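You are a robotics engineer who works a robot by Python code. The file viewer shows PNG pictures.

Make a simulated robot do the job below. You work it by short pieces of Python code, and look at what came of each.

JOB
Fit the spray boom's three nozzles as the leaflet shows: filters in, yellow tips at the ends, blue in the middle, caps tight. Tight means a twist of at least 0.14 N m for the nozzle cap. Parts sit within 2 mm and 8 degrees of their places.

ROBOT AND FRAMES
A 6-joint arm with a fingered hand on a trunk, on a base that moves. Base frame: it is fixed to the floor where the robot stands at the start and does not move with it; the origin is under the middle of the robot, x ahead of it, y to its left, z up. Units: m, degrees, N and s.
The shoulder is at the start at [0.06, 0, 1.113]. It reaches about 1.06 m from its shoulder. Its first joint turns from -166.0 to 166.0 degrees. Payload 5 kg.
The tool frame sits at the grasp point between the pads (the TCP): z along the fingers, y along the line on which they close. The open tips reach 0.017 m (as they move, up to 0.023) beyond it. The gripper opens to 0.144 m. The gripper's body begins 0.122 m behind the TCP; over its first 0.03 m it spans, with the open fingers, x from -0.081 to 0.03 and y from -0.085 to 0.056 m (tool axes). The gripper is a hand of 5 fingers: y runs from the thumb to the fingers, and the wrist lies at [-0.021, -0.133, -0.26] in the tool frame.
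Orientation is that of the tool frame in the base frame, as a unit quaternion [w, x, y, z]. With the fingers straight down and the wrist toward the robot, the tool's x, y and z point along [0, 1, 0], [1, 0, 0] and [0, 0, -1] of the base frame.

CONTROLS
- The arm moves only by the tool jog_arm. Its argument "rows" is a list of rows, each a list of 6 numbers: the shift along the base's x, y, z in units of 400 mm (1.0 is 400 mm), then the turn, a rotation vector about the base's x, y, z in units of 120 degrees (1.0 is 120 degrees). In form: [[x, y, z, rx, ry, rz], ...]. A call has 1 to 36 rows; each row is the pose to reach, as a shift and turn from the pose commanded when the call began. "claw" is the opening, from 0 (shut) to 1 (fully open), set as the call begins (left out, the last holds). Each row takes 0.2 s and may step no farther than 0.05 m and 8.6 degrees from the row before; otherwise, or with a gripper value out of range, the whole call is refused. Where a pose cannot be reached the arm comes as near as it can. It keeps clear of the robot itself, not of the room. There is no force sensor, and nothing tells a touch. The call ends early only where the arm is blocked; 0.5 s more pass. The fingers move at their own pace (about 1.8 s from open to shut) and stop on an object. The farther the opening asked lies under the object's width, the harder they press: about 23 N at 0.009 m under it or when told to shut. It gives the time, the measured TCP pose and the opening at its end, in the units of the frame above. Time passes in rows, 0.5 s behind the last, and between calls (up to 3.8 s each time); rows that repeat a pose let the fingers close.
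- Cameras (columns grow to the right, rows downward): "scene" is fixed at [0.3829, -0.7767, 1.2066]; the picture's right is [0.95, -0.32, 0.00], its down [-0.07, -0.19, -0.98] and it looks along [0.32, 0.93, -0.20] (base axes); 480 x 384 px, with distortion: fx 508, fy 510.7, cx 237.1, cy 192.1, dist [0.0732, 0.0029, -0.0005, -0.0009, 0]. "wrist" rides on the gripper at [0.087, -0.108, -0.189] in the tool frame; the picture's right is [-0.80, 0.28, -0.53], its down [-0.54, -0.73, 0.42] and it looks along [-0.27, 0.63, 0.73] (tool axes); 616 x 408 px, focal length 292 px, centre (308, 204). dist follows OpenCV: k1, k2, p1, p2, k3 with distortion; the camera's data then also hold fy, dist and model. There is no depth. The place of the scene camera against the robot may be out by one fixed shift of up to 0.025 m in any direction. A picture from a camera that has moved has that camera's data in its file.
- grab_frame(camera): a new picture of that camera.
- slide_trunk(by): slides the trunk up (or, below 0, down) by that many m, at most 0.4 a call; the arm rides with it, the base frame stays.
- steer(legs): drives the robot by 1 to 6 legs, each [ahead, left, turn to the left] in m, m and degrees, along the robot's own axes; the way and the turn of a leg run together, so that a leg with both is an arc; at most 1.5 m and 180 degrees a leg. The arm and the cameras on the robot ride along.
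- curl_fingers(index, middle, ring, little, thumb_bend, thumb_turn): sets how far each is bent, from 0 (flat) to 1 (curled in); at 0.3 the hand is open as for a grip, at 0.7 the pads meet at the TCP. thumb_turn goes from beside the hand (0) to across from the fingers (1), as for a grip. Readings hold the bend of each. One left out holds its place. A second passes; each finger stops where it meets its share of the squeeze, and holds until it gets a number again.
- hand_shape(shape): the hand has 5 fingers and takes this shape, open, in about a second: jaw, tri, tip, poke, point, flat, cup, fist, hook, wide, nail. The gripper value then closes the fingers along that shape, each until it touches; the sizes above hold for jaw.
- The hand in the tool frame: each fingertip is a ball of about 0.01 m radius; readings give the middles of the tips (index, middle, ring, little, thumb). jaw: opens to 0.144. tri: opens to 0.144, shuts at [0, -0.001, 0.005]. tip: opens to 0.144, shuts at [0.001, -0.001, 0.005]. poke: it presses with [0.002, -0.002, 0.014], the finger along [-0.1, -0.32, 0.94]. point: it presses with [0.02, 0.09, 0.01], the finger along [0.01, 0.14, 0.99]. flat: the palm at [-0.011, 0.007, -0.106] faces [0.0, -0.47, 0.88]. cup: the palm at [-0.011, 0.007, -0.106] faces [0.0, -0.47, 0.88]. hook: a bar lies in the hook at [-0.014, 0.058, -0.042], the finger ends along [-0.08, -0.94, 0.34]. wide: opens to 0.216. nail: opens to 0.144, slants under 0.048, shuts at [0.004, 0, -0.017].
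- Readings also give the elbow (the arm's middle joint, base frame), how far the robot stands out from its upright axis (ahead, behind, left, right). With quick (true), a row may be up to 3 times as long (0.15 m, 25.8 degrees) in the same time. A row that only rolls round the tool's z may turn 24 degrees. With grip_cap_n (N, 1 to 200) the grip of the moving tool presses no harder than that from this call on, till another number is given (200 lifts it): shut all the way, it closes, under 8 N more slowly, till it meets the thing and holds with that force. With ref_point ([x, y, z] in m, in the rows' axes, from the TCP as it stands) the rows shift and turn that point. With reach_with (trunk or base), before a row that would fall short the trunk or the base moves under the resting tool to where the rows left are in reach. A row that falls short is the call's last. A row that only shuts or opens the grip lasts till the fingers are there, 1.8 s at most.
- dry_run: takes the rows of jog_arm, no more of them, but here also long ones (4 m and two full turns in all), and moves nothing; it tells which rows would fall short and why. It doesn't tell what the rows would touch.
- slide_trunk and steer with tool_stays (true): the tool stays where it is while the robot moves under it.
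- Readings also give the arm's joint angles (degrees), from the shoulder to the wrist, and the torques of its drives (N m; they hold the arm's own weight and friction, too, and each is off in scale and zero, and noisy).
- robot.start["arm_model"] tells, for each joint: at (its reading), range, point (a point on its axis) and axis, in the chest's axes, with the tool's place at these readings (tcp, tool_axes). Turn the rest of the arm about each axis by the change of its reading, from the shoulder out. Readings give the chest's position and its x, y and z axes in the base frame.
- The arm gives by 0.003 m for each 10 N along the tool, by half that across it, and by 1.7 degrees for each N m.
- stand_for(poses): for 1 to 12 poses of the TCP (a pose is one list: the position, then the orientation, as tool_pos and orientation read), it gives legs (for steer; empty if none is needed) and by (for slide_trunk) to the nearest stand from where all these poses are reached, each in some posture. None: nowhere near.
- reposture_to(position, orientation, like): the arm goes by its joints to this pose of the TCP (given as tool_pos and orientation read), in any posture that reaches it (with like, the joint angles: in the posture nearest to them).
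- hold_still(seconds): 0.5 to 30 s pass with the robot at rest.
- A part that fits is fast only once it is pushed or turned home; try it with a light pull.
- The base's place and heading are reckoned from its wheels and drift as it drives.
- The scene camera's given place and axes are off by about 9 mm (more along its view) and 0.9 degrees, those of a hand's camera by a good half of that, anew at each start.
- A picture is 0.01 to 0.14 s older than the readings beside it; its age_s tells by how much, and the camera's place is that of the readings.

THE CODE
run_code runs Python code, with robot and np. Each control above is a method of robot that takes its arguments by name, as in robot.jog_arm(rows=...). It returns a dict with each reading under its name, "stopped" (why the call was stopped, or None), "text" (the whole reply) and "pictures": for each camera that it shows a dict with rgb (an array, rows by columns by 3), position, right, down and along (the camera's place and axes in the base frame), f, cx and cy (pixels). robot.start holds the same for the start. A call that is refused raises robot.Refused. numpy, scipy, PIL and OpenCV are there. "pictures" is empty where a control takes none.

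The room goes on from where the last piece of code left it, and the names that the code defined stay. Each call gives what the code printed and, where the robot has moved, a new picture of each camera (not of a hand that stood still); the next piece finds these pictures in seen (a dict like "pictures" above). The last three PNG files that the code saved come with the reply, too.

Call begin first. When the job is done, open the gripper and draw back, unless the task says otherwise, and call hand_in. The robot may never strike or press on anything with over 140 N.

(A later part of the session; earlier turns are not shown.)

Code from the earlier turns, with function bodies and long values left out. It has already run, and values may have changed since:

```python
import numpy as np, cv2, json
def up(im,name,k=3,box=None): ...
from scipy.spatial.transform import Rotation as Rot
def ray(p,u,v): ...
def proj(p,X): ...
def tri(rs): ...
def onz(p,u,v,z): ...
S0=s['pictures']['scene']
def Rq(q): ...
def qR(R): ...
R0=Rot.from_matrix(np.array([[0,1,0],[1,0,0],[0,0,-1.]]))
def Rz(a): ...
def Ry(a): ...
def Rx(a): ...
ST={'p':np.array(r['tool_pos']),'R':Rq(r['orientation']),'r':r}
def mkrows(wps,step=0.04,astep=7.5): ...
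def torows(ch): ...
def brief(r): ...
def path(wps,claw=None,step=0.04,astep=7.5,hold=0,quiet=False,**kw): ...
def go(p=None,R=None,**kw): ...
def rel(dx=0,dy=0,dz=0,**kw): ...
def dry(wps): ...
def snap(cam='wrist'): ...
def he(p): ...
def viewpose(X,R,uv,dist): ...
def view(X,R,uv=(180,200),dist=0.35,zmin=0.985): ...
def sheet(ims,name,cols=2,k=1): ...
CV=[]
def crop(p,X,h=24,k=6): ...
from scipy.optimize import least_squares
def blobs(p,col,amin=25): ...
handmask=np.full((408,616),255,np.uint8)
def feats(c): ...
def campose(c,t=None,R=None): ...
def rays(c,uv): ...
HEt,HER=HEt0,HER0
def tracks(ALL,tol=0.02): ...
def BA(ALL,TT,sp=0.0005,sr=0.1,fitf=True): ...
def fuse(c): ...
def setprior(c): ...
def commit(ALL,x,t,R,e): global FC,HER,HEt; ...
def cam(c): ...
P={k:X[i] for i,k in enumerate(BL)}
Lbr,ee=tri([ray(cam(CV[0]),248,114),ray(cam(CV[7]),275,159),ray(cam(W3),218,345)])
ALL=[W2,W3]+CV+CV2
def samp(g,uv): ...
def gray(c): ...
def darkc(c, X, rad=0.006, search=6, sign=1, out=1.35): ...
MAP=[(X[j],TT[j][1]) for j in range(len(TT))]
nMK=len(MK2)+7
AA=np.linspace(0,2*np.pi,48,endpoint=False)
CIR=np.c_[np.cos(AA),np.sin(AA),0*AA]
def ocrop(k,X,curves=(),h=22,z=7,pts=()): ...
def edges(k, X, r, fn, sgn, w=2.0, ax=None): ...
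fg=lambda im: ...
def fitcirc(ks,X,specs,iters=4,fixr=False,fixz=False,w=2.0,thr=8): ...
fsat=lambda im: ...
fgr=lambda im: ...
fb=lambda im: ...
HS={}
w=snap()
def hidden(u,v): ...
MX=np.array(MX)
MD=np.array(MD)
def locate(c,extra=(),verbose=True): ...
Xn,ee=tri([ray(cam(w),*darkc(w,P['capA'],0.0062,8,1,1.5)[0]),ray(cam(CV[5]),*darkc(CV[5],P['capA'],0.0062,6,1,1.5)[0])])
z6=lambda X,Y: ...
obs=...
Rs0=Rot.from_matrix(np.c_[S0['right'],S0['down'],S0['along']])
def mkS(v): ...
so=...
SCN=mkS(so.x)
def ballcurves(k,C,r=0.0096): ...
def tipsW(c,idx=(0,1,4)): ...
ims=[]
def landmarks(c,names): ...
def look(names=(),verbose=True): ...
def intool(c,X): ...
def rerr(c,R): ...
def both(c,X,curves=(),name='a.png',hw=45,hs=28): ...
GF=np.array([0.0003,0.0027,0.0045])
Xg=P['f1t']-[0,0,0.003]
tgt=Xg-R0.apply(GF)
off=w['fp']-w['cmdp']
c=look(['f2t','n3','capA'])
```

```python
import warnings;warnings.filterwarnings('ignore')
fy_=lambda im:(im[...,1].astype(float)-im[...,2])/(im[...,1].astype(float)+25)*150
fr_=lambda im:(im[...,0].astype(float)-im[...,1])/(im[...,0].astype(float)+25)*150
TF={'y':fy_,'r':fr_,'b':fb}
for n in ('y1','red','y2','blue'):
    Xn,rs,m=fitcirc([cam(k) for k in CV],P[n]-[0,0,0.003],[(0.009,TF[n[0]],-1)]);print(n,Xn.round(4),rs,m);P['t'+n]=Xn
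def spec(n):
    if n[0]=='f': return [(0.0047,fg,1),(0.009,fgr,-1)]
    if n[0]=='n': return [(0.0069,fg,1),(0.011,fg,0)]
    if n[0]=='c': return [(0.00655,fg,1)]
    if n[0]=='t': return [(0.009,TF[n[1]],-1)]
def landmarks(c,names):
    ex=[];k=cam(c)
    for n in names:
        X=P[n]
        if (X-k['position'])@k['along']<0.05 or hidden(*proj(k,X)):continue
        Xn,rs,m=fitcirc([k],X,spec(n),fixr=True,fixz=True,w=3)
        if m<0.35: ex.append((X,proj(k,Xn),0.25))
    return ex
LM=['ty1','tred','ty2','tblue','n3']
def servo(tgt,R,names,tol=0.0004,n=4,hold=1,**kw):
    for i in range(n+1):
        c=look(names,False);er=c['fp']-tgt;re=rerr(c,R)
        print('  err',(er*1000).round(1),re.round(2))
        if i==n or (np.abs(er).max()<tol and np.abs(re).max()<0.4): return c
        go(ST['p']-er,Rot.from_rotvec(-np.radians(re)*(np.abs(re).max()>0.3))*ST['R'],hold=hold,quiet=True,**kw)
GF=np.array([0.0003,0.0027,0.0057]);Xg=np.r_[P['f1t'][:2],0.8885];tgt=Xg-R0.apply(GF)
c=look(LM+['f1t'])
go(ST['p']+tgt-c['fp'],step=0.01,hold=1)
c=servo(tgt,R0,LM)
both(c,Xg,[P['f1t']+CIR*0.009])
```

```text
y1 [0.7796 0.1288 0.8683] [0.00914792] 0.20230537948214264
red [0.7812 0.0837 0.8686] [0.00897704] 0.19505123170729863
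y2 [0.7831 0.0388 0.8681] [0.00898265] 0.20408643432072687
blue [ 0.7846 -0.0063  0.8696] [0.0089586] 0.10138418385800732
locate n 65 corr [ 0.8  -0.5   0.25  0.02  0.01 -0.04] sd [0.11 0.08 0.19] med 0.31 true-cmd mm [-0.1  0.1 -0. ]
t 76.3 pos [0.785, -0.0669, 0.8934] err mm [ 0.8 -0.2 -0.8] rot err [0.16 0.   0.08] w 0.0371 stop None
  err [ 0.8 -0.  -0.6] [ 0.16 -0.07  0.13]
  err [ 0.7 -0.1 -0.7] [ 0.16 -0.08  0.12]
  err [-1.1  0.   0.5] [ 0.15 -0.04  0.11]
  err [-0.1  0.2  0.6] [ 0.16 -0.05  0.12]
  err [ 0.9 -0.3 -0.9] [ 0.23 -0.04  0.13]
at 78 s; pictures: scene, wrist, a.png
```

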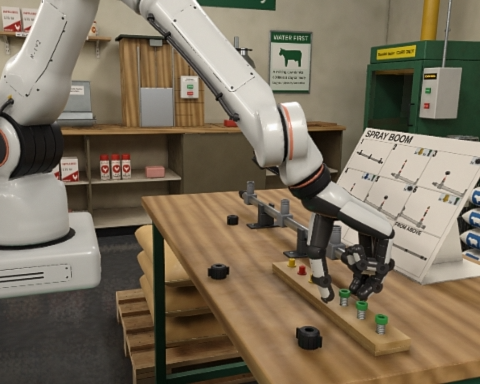

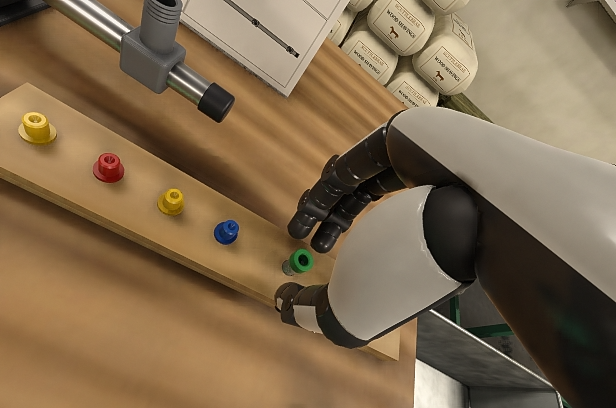

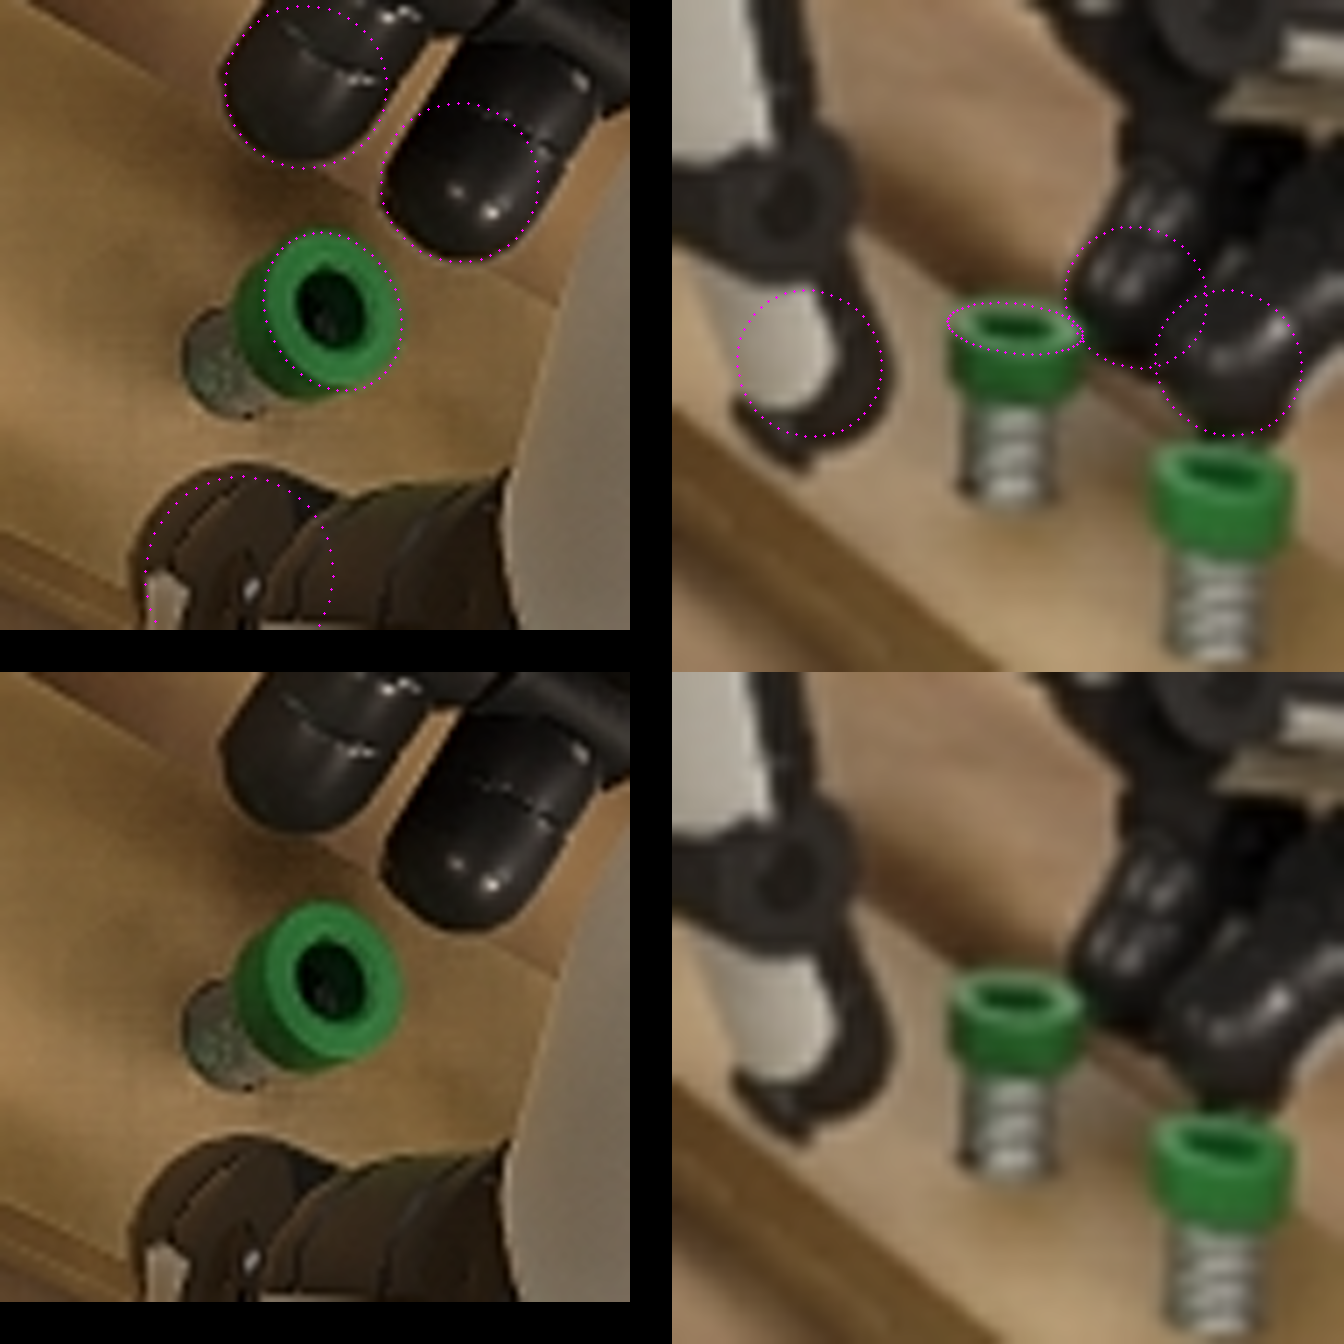

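```python
c0=c
r=go(claw=0.0,grip_cap_n=6,hold=6);print(r['fingertips'],r['bend'])
c=look(LM);print('err',((c['fp']-tgt)*1000).round(1))
both(c,Xg,[P['f1t']+CIR*0.009])
```

```text
t 81.1 pos [0.7845, -0.067, 0.8935] err mm [ 0.7 -0.2 -0.9] rot err [0.16 0.   0.08] w 0.0088 stop None
[[0.0125, 0.0133, 0.0059], [-0.0118, 0.0137, 0.0048], [-0.0359, -0.007, -0.0898], [-0.0516, -0.0094, -0.0968], [-0.0005, -0.0153, 0.0041]] [0.68, 0.68, 1.0, 1.0, 0.68, 1.0]
locate n 41 corr [ 0.81  0.16 -0.29 -0.02 -0.11 -0.  ] sd [0.14 0.09 0.23] med 0.44 true-cmd mm [ 1.2  0.  -1. ]
err [ 1.  -0.2 -0.8]
at 81 s; pictures: scene, wrist, a.png
```

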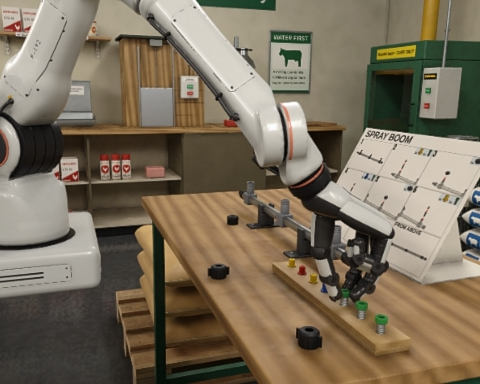

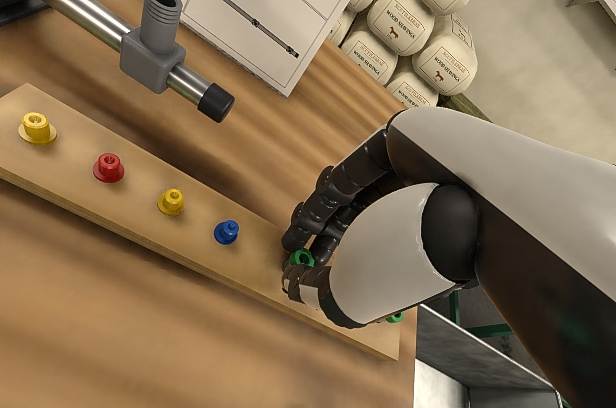

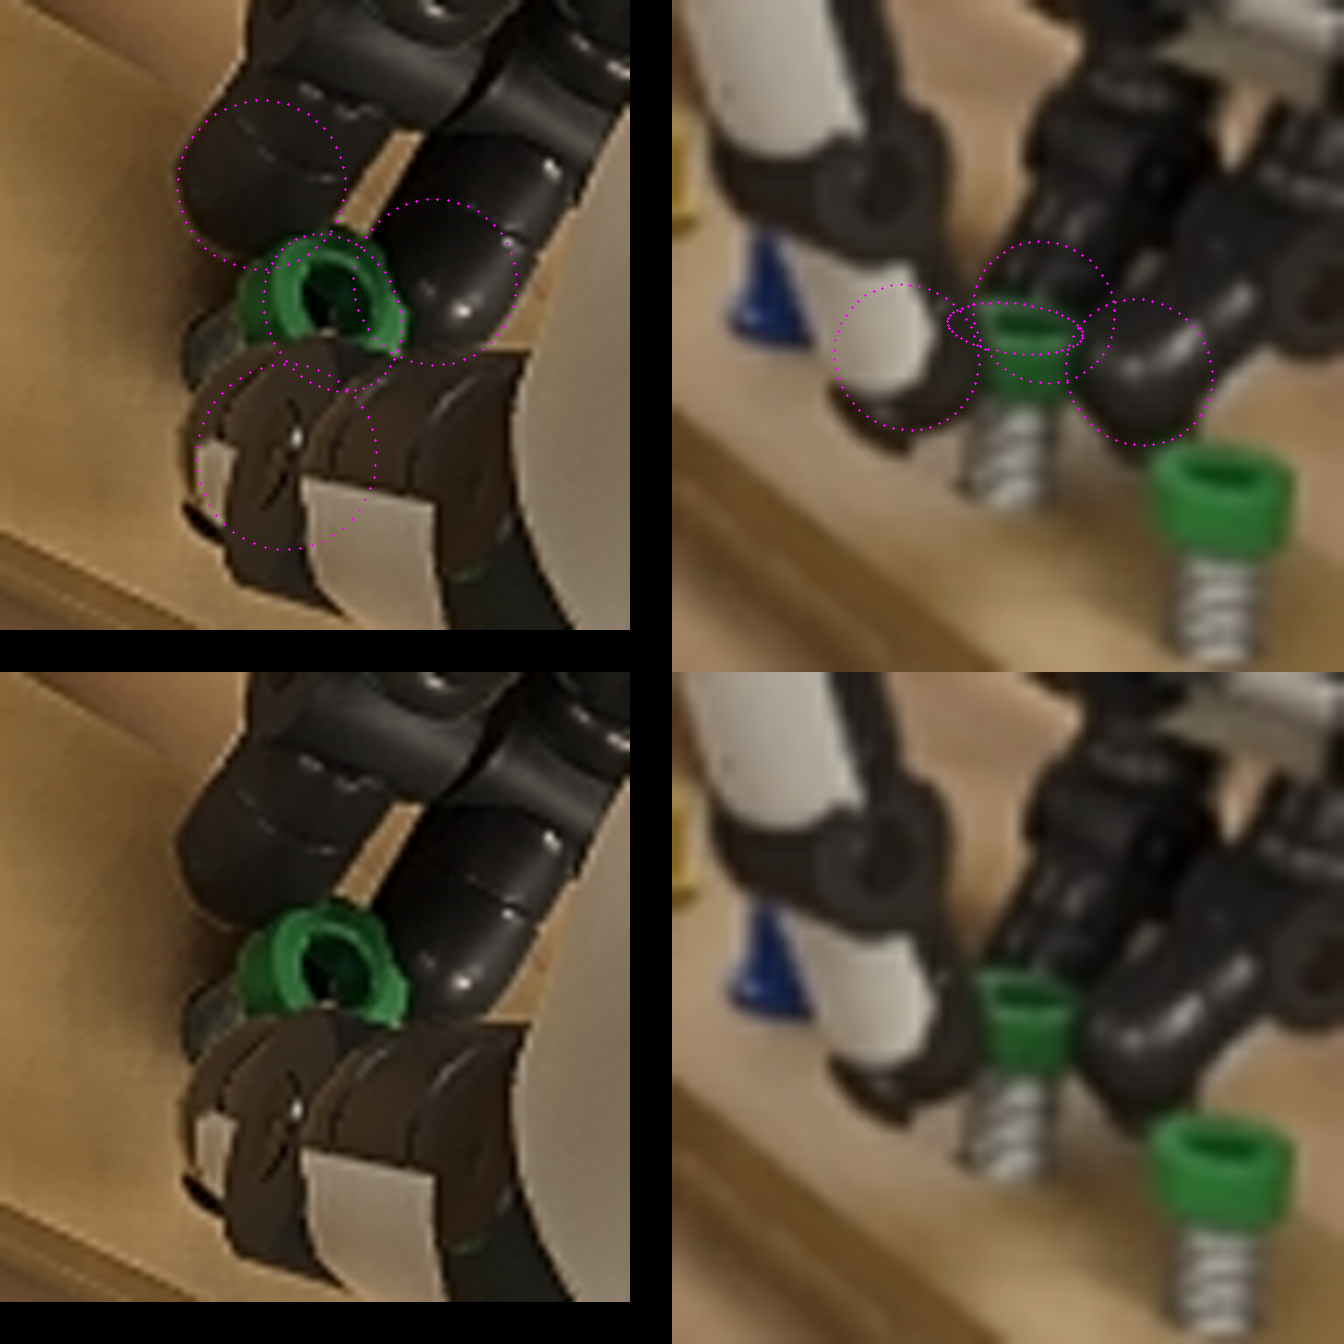

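```python
r=rel(dz=0.04,step=0.004,hold=1);print(r['fingertips'])
c=look(LM);print('err',((c['fp']-tgt)*1000).round(1))
Xf=c['fp']+c['fR'].apply(intool(c0,P['f1t']))
both(c,Xf-[0,0,0.012],[Xf+CIR*0.009,Xf+CIR*0.0047,Xf-[0,0,0.035]+CIR*0.006])
```

```text
t 83.5 pos [0.7824, -0.0658, 0.9353] err mm [-1.4  1.   0.9] rot err [0.16 0.   0.08] w 0.0074 stop None
[[0.0125, 0.0133, 0.0059], [-0.0118, 0.0137, 0.0048], [-0.0357, -0.0068, -0.0911], [-0.0517, -0.0079, -0.0984], [0.001, -0.0149, 0.0033]]
locate n 94 corr [ 0.59 -0.38  0.24 -0.   -0.07  0.02] sd [0.13 0.09 0.22] med 0.2 true-cmd mm [-0.1 -0.   0.7]
err [-0.4 -0.2 40.9]
at 84 s; pictures: scene, wrist, a.png
```

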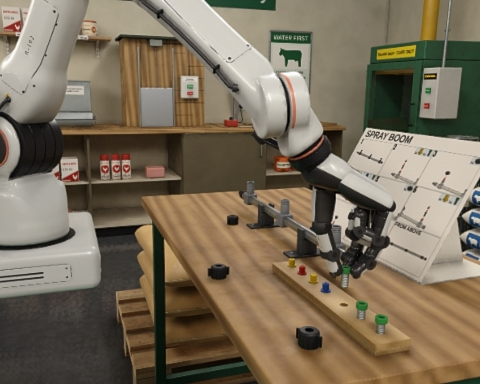

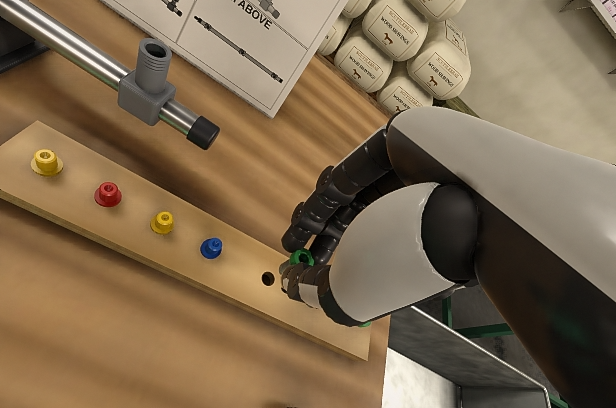

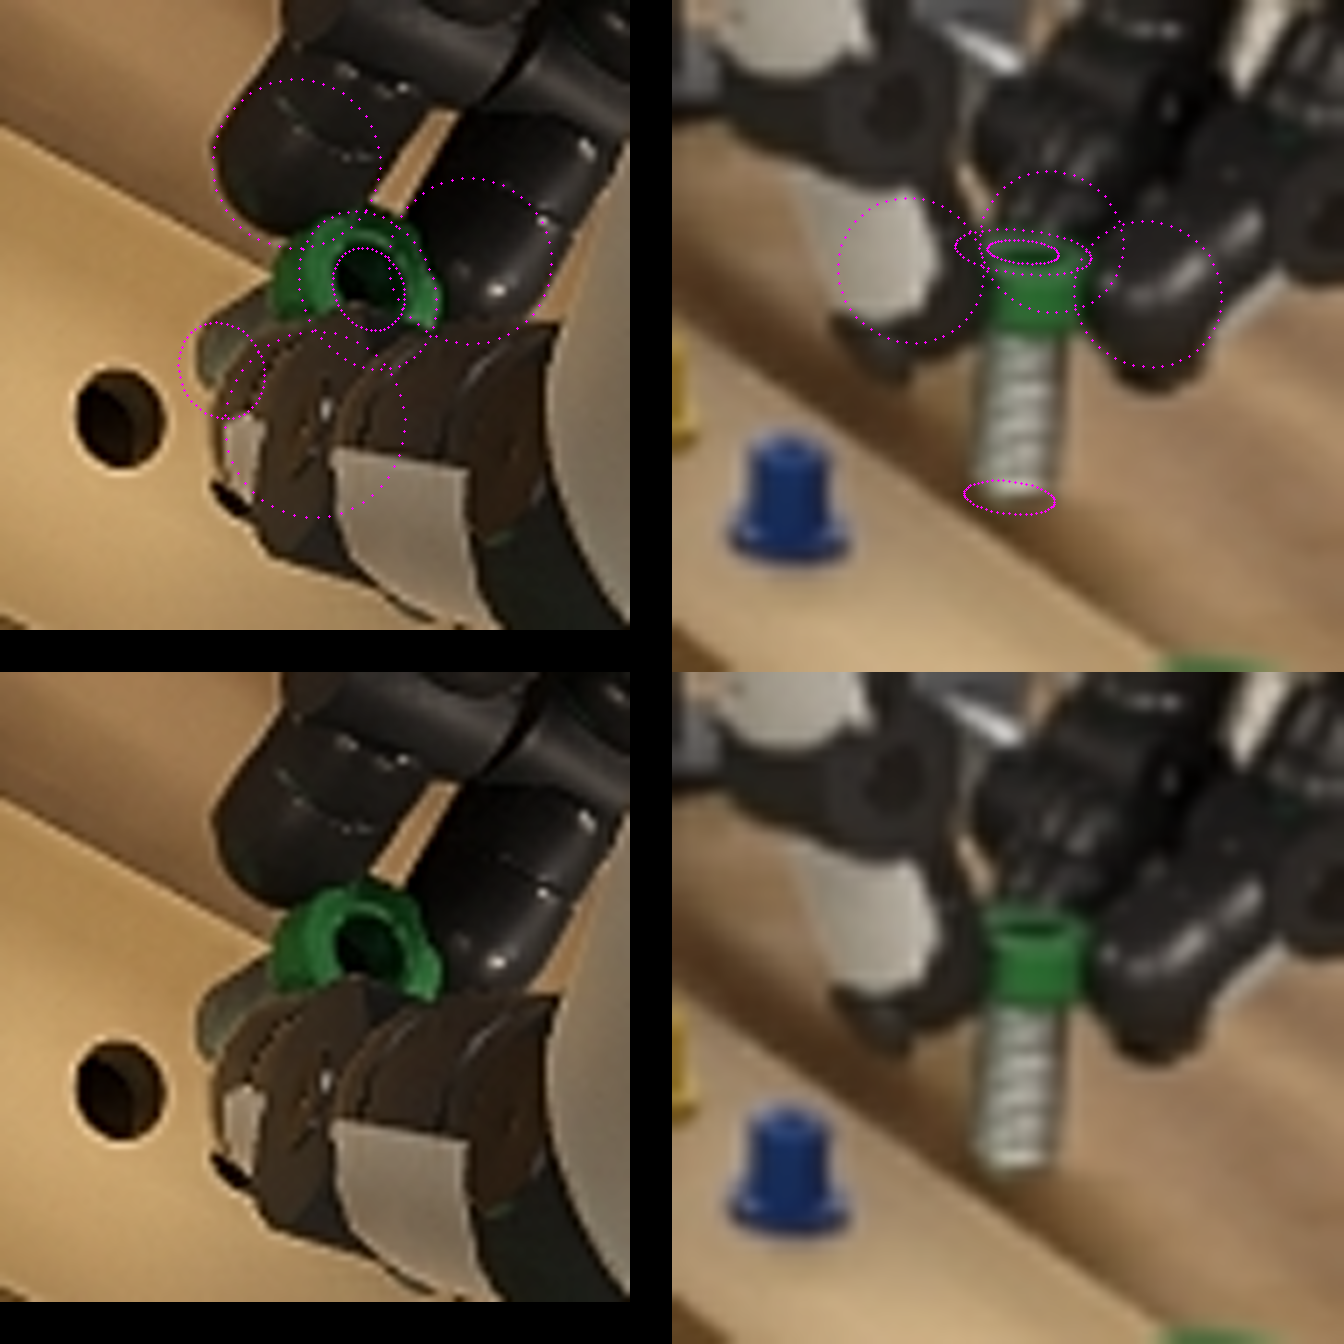

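```python
def avgsnap(cam_,n=4):
    ps=[snap(cam_) for i in range(n)];p=ps[0];p['rgb']=np.mean([q['rgb'] for q in ps],0).round().astype(np.uint8);return p
def axR(t):  # tilt (deg about x,y) of an upright part
    return Rot.from_rotvec(np.radians([t[0],t[1],0]))
def silh(k,X,A,r,z0,z1,n=12):
    ax=A.apply([0,0,1.]);out=[]
    for sg in (-1,1):
        pts=[]
        for z in np.linspace(z0,z1,n):
            q=X+ax*z;d=q-k['position'];s_=np.cross(d,ax);s_/=np.linalg.norm(s_);pts.append(q+sg*r*s_)
        out.append(np.array(pts))
    return out
def fcurves(k,X,t,L=0.032,rm=0.0057):
    A=axR(t);ax=A.apply([0,0,1.]);C=A.apply(CIR)
    return [X+C*0.0047,X+C*0.009,X-ax*0.0075+C*0.009,X-ax*L+C*rm]+silh(k,X,A,rm,-0.008,-L)
ca=avgsnap('wrist');setprior(ca);locate(ca,landmarks(ca,LM));sa=avgsnap('scene')
print(intool(c0,P['f1t']))
Xf=ca['fp']+ca['fR'].apply(intool(c0,P['f1t']))
Xf=Xf+[0.001,0.0005,0]
sheet([ocrop(k,Xf-[0,0,.014],cu,22,15) for k in (cam(ca),cam(sa)) for cu in (fcurves(k,Xf,[0,0]),[])],'a.png',2)
```

```text
locate n 97 corr [ 0.57 -0.33  0.27  0.   -0.05  0.01] sd [0.13 0.09 0.22] med 0.21 true-cmd mm [-0.2  0.   0.8]
[0.00054433 0.00181703 0.0020939 ]
at 84 s; pictures: a.png
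```

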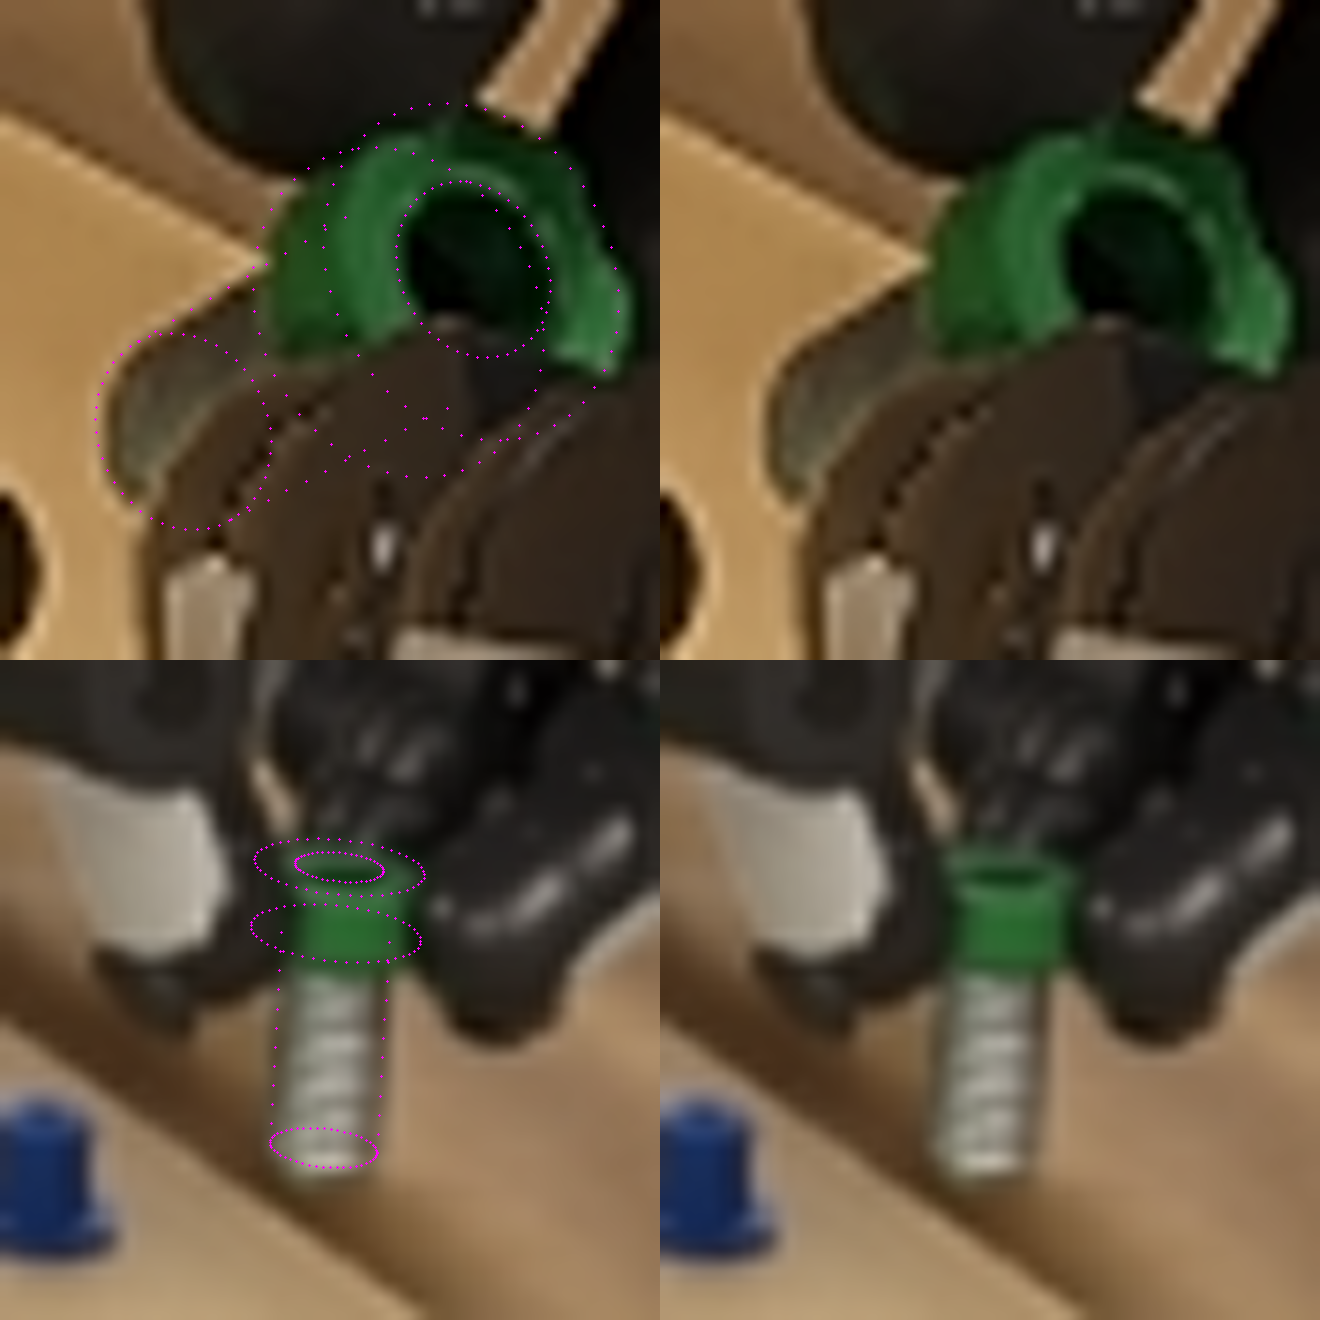

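```python
SHOW=np.array([0.55,-0.38,1.1])
dry([([0.76,-0.1,1.03],R0),(SHOW,R0),(SHOW,Rz(-75)*R0)])
path([([0.76,-0.1,1.03],R0),(SHOW,Rz(0)*R0)],hold=1)
def shot():
    w=avgsnap('wrist',2);setprior(w);w['fp'],w['fR']=w['cp'],w['cR'];s_=avgsnap('scene',4);return w,s_
SH=[shot()]
r=go(SHOW,Rz(-75)*R0,hold=1);print(r['joint angles']);SH.append(shot())
Ft=intool(ca,Xf)
ims=[]
for w_,s_ in SH:
    X_=w_['fp']+w_['fR'].apply(Ft);k=cam(s_)
    ims+=[ocrop(k,X_-[0,0,.012],fcurves(k,X_,[0,0])+ballcurves(k,tipsW(w_)),36,9),ocrop(k,X_-[0,0,.012],[],36,9)]
sheet(ims,'a.png',2)
```

```text
every row is in reach
fingertips at the last pose, as now bent (base frame): [[0.566, -0.39, 1.094], [0.541, -0.397, 1.095], [0.514, -0.382, 1.191], [0.497, -0.386, 1.199], [0.547, -0.365, 1.096]]
t 86.6 pos [0.5468, -0.3772, 1.0992] err mm [-3.2  2.8 -0.8] rot err [ 0.24 -0.08  0.08] w 0.0 stop None
t 89.1 pos [0.5497, -0.3809, 1.1007] err mm [-0.3 -0.9  0.7] rot err [ 0.26 -0.2  -0.05] w 0.0 stop None
[67.9, 18.2, 0.0, 87.8, -18.3, 43.7, 0.5]
at 89 s; pictures: scene, wrist, a.png
```

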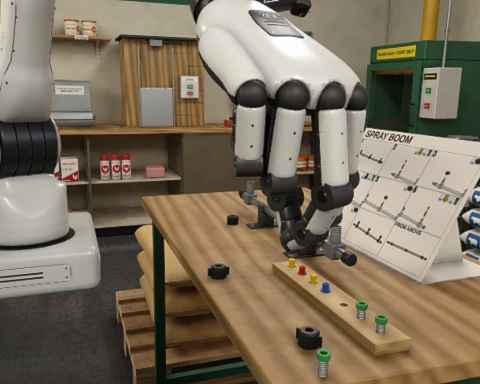

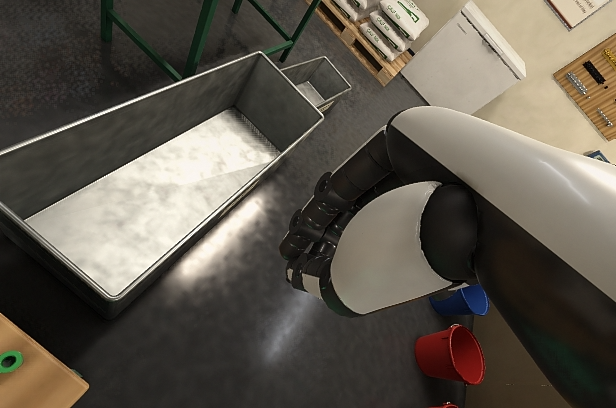

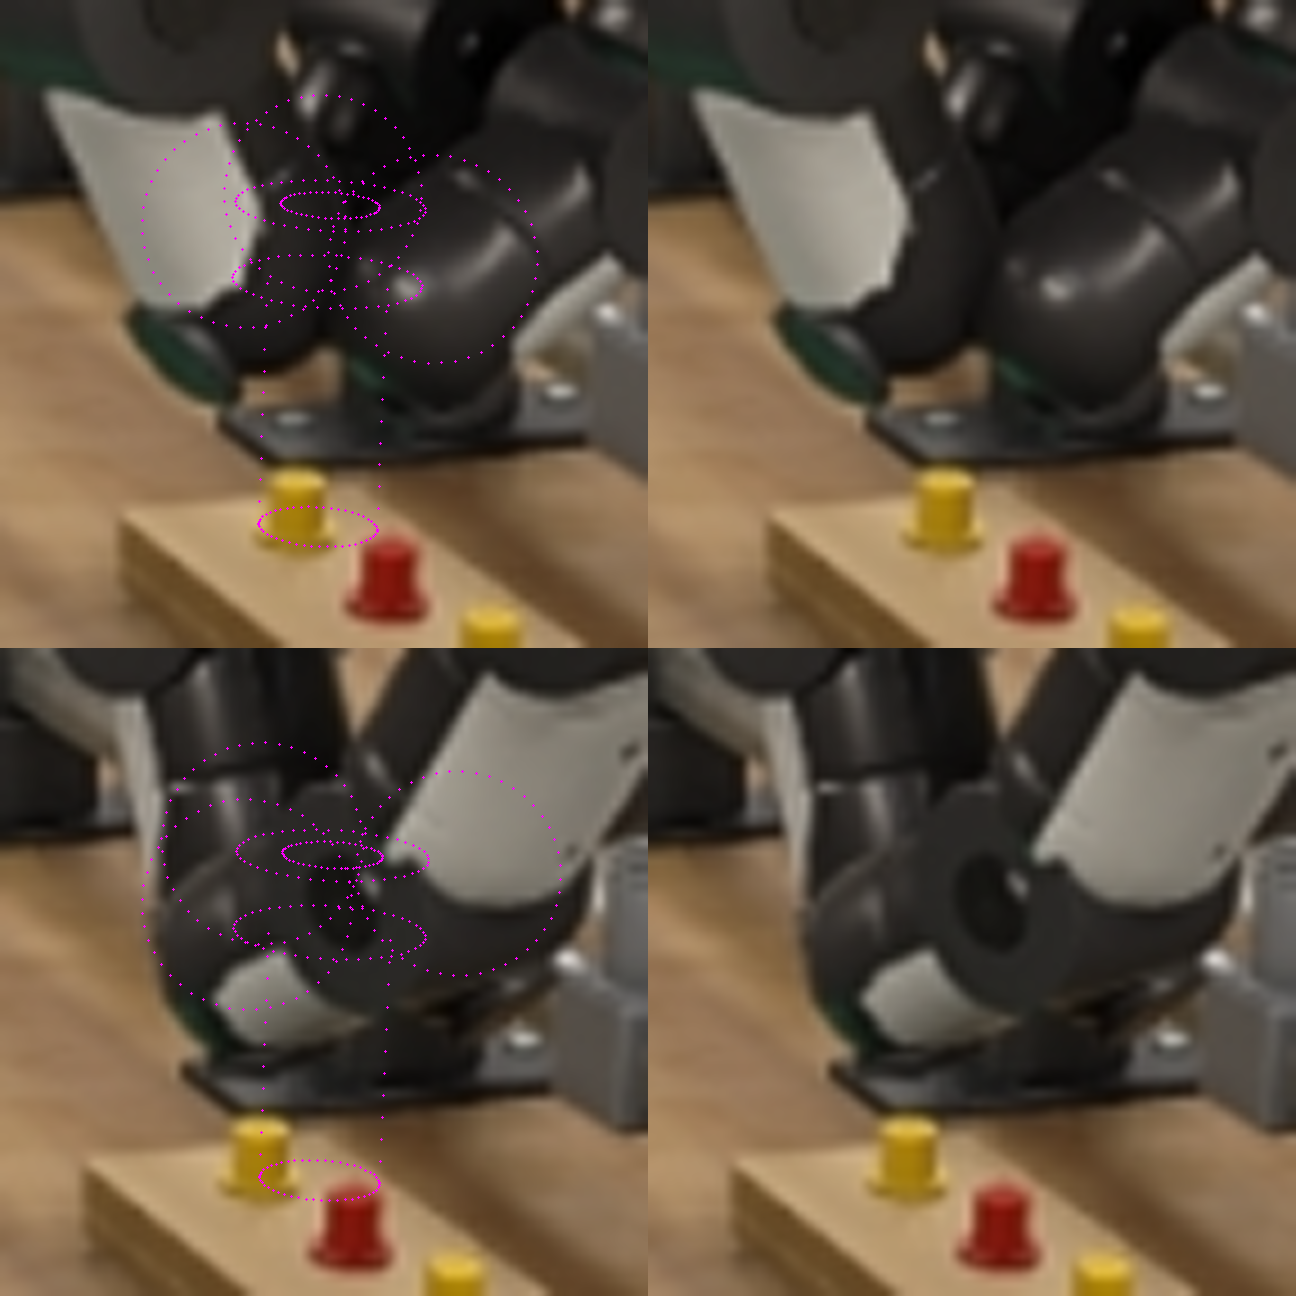

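```python
Xd,ee=tri([ray(cam(SH[1][0]),10.5,362),ray(SCN,323.5,353)]);print(Xd,ee)
P['fd']=Xd
pv,_=view(Xd,R0,(230,230),0.3,0.97)
print(pv)
go(SHOW,R0,claw=0.25,quiet=True)
go(pv,R0,hold=1)
d1=look(LM+['f2t','f3t','capA'])
sheet([ocrop(cam(d1),Xd,[],40,8),ocrop(cam(SH[1][1]),Xd,[],40,8)],'a.png')
```

```text
[ 0.66680617 -0.22356061  0.88285882] [np.float64(0.0011462044122292788), np.float64(0.0011462044122293794)]
[ 0.62694841 -0.27493913  0.97387451]
t 92.9 pos [0.6265, -0.2759, 0.972] err mm [-0.4 -1.  -1.9] rot err [0.24 0.24 0.08] w 0.0339 stop None
locate n 37 corr [-0.2   0.26  0.22  0.01  0.11 -0.04] sd [0.28 0.21 0.37] med 0.41 true-cmd mm [-0.7 -0.4 -1.1]
at 93 s; pictures: scene, wrist, a.png
```

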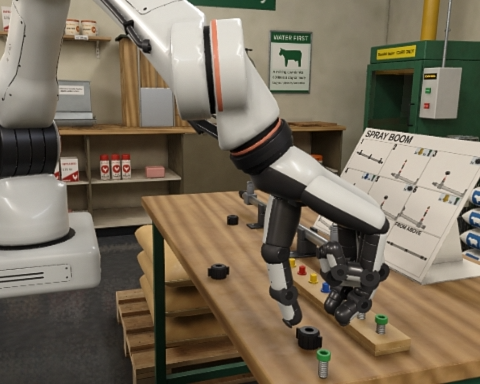

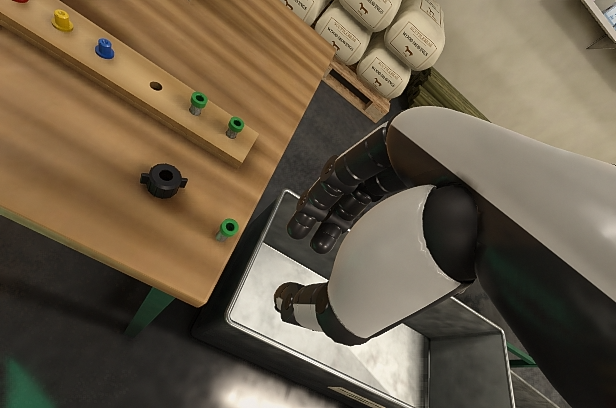

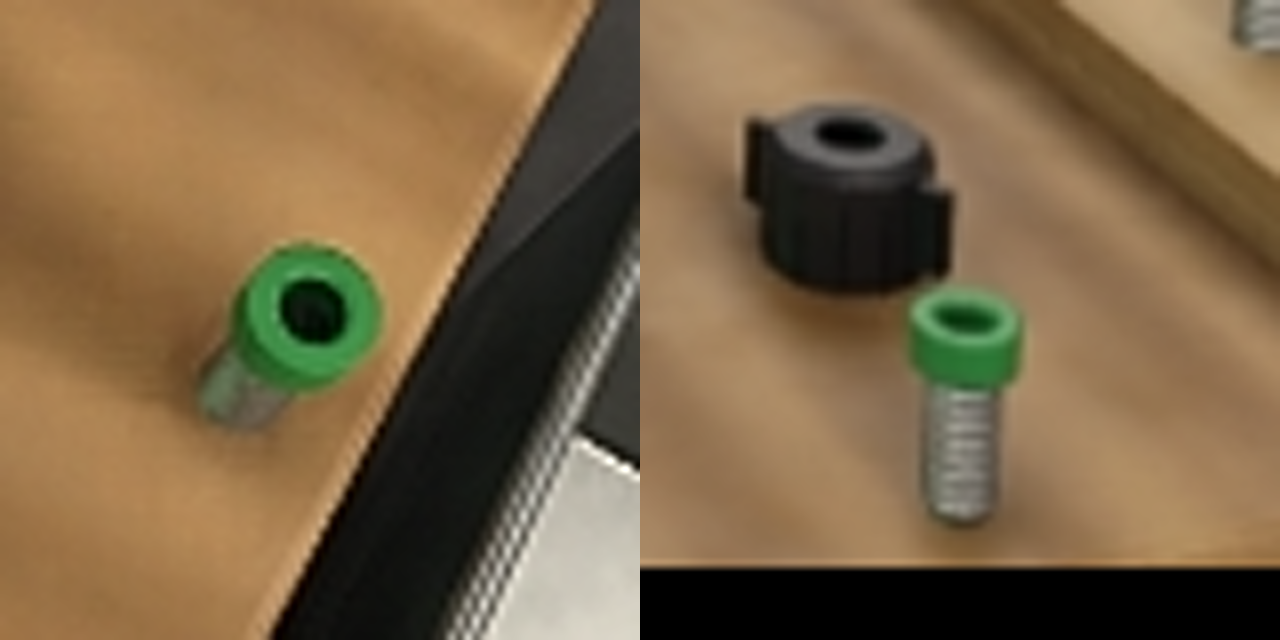

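```python
Xn,rs,m=fitcirc([cam(d1)],np.r_[Xd[:2],0.884],spec('f'),fixr=True,fixz=True,w=3);print(Xn,m);P['fd']=Xn
def servo(tgt,R,names,tol=0.0005,n=5,hold=1,gain=0.55,**kw):
    for i in range(n+1):
        c=look(names,False);er=c['fp']-tgt;re=rerr(c,R)
        print('  err',(er*1000).round(1),re.round(2))
        if i==n or (np.abs(er).max()<tol and np.abs(re).max()<0.45): return c
        g=gain if np.abs(er).max()<0.002 else 0.85
        go(ST['p']-er*g,Rot.from_rotvec(-np.radians(re)*0.7*(np.abs(re).max()>0.3))*ST['R'],hold=hold,quiet=True,**kw)
def approach(tgt,R,names,h=0.025,claw=None,tol=0.0005):
    go(tgt+[0,0,h],R,claw=claw,hold=1,quiet=True)
    c=look(names,False);er=c['fp']-tgt-[0,0,h];re=rerr(c,R)
    go(ST['p']-er-[0,0,h-0.005],Rot.from_rotvec(-np.radians(re))*ST['R'],step=0.01,hold=1,quiet=True)
    c=look(names,False);er=c['fp']-tgt;print('  pre',(er*1000).round(1))
    go(ST['p']-er*[0.7,0.7,1],step=0.01,hold=1,quiet=True)
    return servo(tgt,R,names,tol)
RL=Ry(-3.5)*R0
GF=np.array([0.0004,0.0022,0.0052]);Xg=np.r_[P['f2t'][:2],0.8868];tgt=Xg-RL.apply(GF)
LM2=LM+['f2t']
go([0.7,-0.17,0.99],RL,quiet=True)
c0=approach(tgt,RL,LM2,h=0.03,claw=0.22)
both(c0,Xg,[P['f2t']+CIR*0.009])
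```

```text
[ 0.66741518 -0.22185149  0.88399997] 0.10423898469308211
  pre [-0.  -0.7  5.1]
  err [-0.9  0.2  0.1] [ 0.15  0.08 -0.11]
  err [0.1 0.5 1.1] [ 0.16  0.02 -0.12]
  err [-0.3 -1.   0.3] [ 0.17 -0.02 -0.15]
  err [-0.3  0.   0.2] [ 0.18  0.01 -0.12]
at 99 s; pictures: scene, wrist, a.png
```

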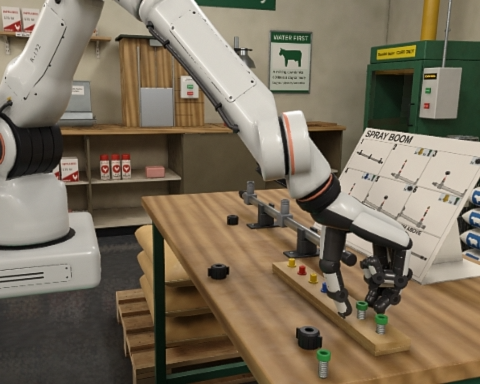

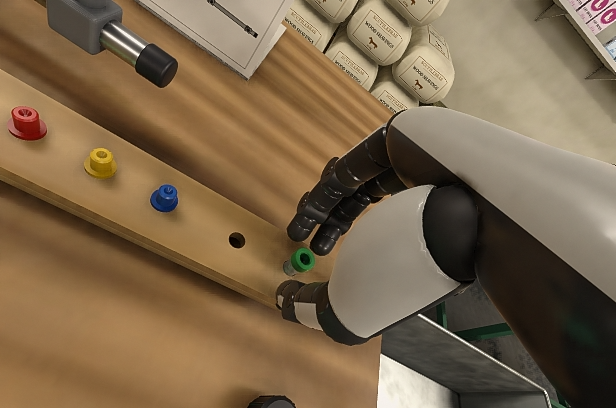

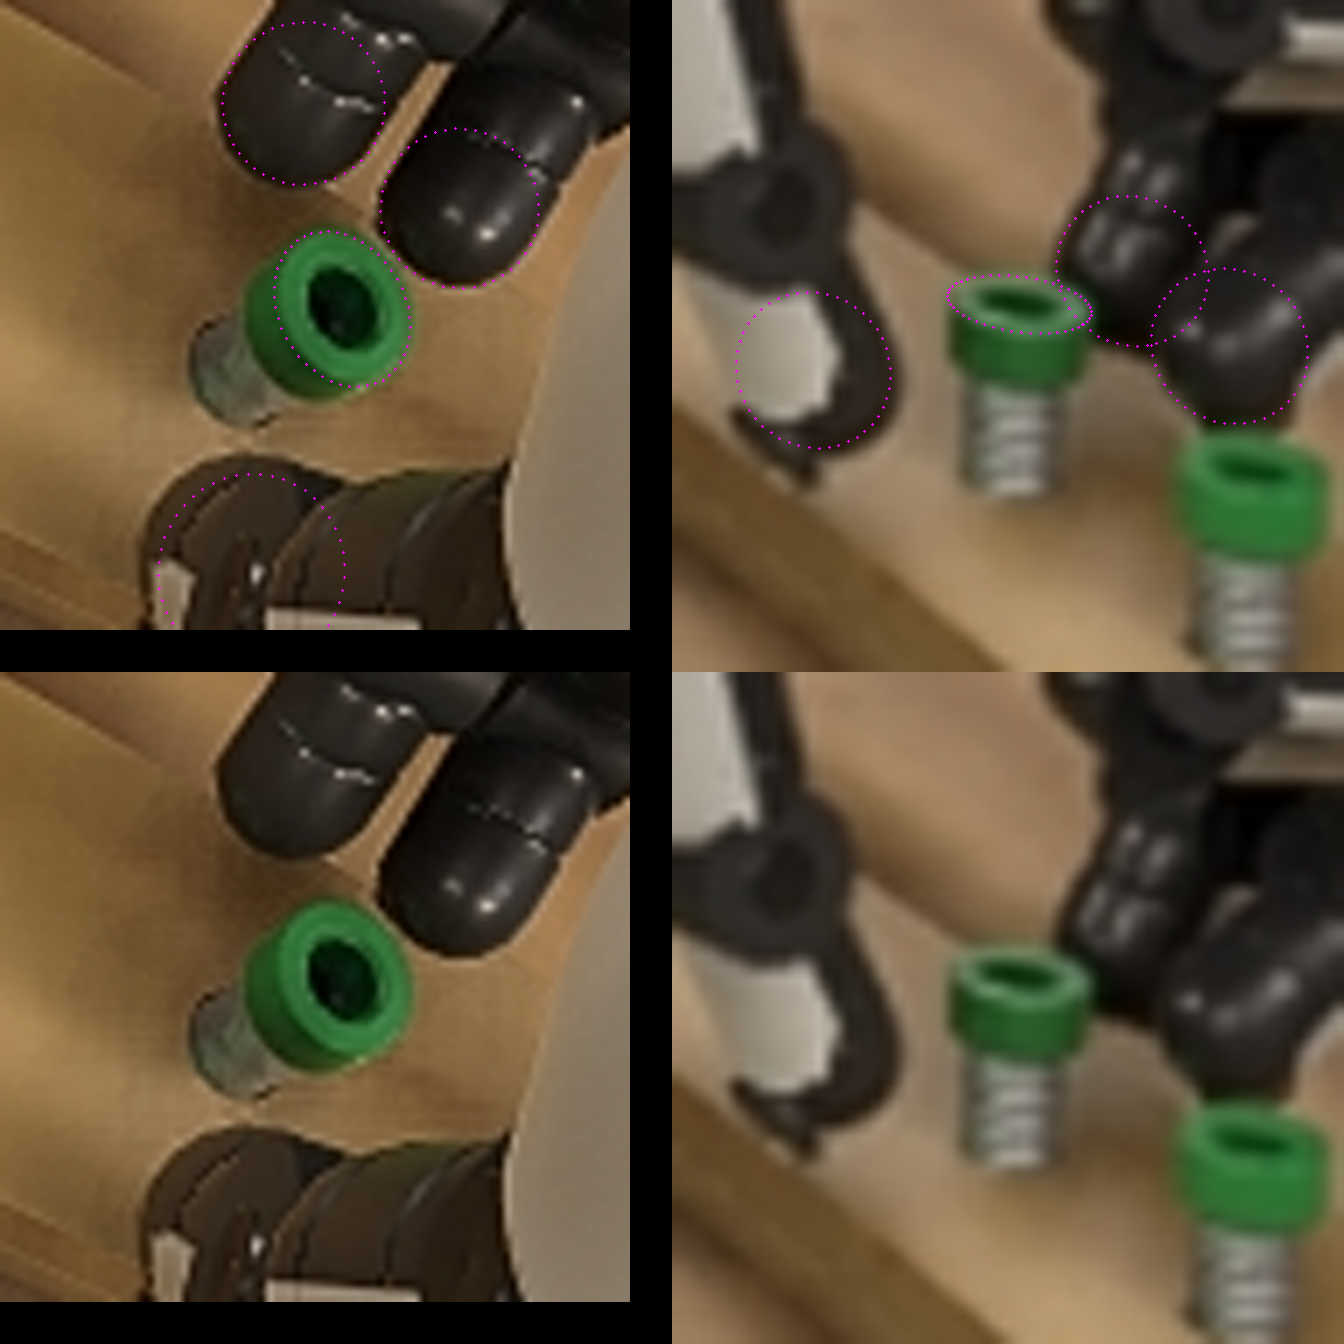

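```python
def handcam(c):
    M=HER.as_matrix();return dict(position=HEt,right=M[:,0],down=M[:,1],along=M[:,2],f=FC[0],cx=FC[1],cy=FC[2],rgb=c['rgb'])
STRIP=[]
def mon(tag=''):
    w=snap();s_=snap('scene');r=ST['r'];setprior(w)
    hsv=cv2.cvtColor(w['rgb'][235:285,275:330],cv2.COLOR_RGB2HSV).astype(int);m=(hsv[...,0]>50)&(hsv[...,0]<80)&(hsv[...,1]>100)&(hsv[...,2]>40);yy,xx=np.nonzero(m)
    print(tag,'t',r['clock'],'w',r['grip_width'],np.round(np.array(r['fingertips'])[[0,1,4]]*1000,1).tolist(),'green',(xx.mean()+275).round(2),(yy.mean()+235).round(2),m.sum())
    STRIP.append((crop(w,(298,262),22,6),crop(cam(s_),w['cp']-[0,0,0.015],22,6)));return w
def strip(name='a.png'):
    n=min(len(STRIP),6);L=STRIP[-n:];sheet([a for a,b in L]+[b for a,b in L],name,n);STRIP.clear()
def wait(t):
    r=robot.hold_still(seconds=t);ST['r']=r;return r
mon('open')
r=go(claw=0.0,grip_cap_n=3,hold=2,quiet=True);mon('closed')
wait(2);mon('wait')
rel(dz=0.004,step=0.002,quiet=True);mon('lift4')
wait(3);mon('wait');wait(5);mon('wait')
strip()
```

```text
open t 99.0 w 0.0316 [[11.7, 26.4, 5.2], [-12.0, 25.6, 5.2], [-0.6, -27.6, 4.1]] green 302.3 259.35 305
closed t 100.8 w 0.0086 [[12.7, 11.2, 6.4], [-12.7, 13.8, 5.1], [-0.1, -16.6, 4.2]] green 303.49 258.49 238
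wait t 102.8 w 0.0082 [[12.7, 11.2, 6.4], [-11.6, 13.9, 6.9], [-0.1, -16.6, 4.2]] green 302.67 258.19 236
lift4 t 103.5 w 0.0082 [[12.7, 11.2, 6.4], [-11.6, 13.9, 6.9], [-0.1, -16.6, 4.2]] green 302.79 258.08 240
wait t 106.5 w 0.0082 [[12.7, 11.2, 6.4], [-11.6, 13.9, 6.9], [-0.1, -16.6, 4.2]] green 302.73 258.32 241
wait t 111.5 w 0.0082 [[12.7, 11.2, 6.4], [-11.6, 13.9, 6.9], [-0.1, -16.6, 4.2]] green 302.73 258.28 241
at 112 s; pictures: scene, wrist, a.png
```

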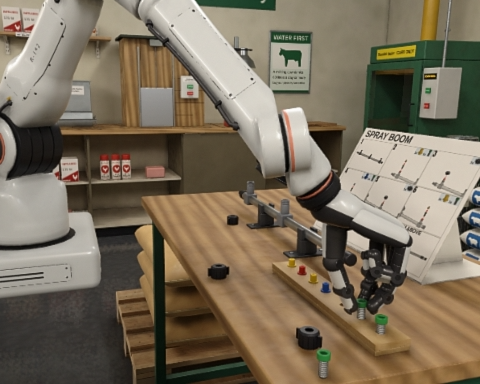

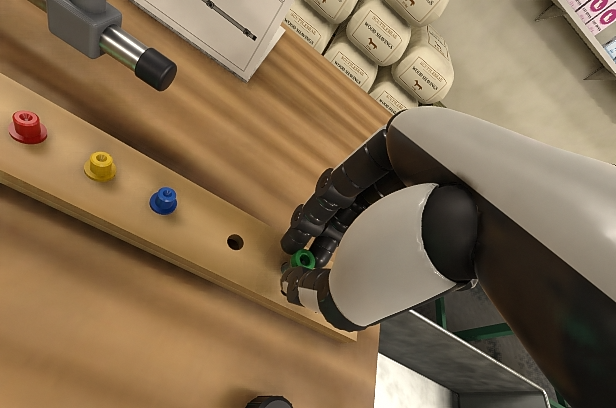

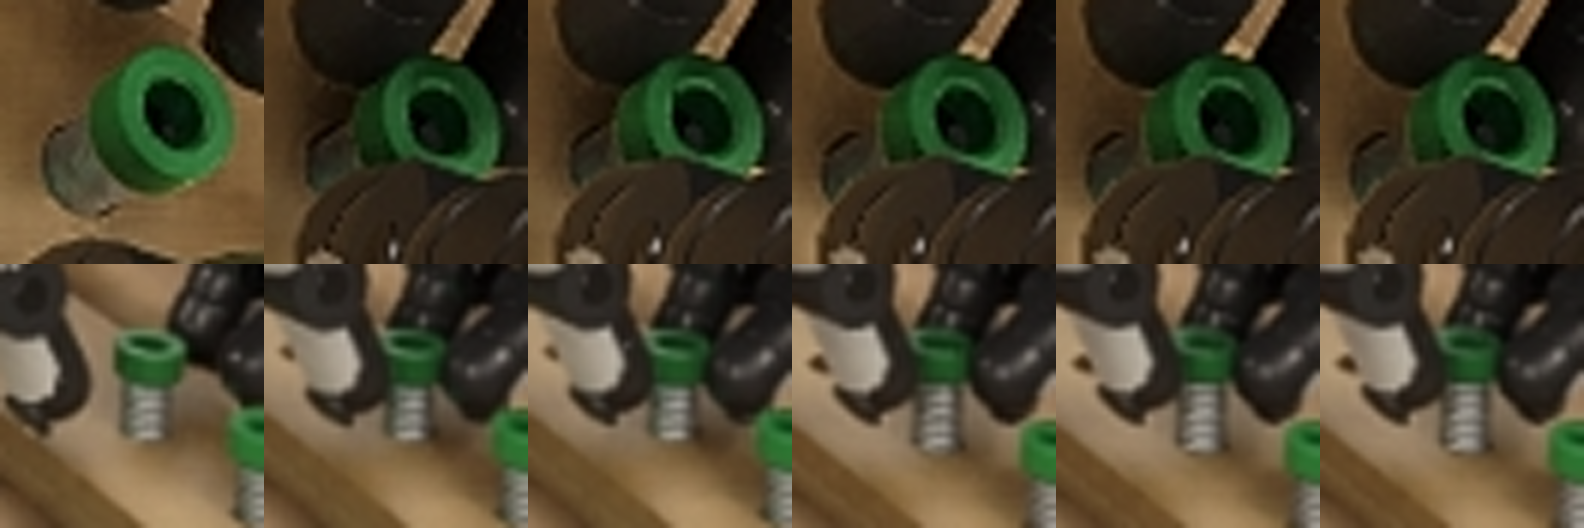

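```python
rel(dz=0.008,step=0.002,quiet=True);mon('lift12')
wait(4);mon('wait')
p=ST['p'].copy()
path([(p+[0,0.02,0],ST['R']),(p,ST['R'])],step=0.01,quiet=True);mon('slow')
path([(p+[0,0,0.04],ST['R']),(p,ST['R'])],step=0.02,quiet=True);mon('updown')
path([(p+[0,0.03,0],ST['R']),(p,ST['R'])],step=0.03,quiet=True);mon('fast')
wait(5);mon('wait')
strip()
```

```text
lift12 t 112.6 w 0.0065 [[11.4, 11.8, 5.3], [-11.6, 13.4, 5.4], [0.0, -16.4, 5.5]] green 303.03 258.22 218
wait t 116.6 w 0.0064 [[11.4, 11.8, 5.3], [-11.6, 13.4, 5.4], [0.0, -16.4, 5.5]] green 303.0 258.38 216
slow t 117.8 w 0.0064 [[11.4, 11.8, 5.3], [-11.6, 13.4, 5.4], [0.0, -16.4, 5.5]] green 303.04 258.18 219
updown t 119.1 w 0.0064 [[11.4, 11.8, 5.3], [-11.6, 13.4, 5.4], [0.0, -16.4, 5.5]] green 302.92 258.46 204
fast t 120.0 w 0.0077 [[12.8, 11.8, 6.0], [-12.5, 13.1, 6.1], [0.4, -16.2, 4.4]] green 302.74 258.12 224
wait t 125.0 w 0.0091 [[12.8, 11.8, 6.0], [-12.5, 13.1, 6.1], [0.4, -16.2, 4.4]] green 303.11 258.29 244
at 125 s; pictures: scene, wrist, a.png
```

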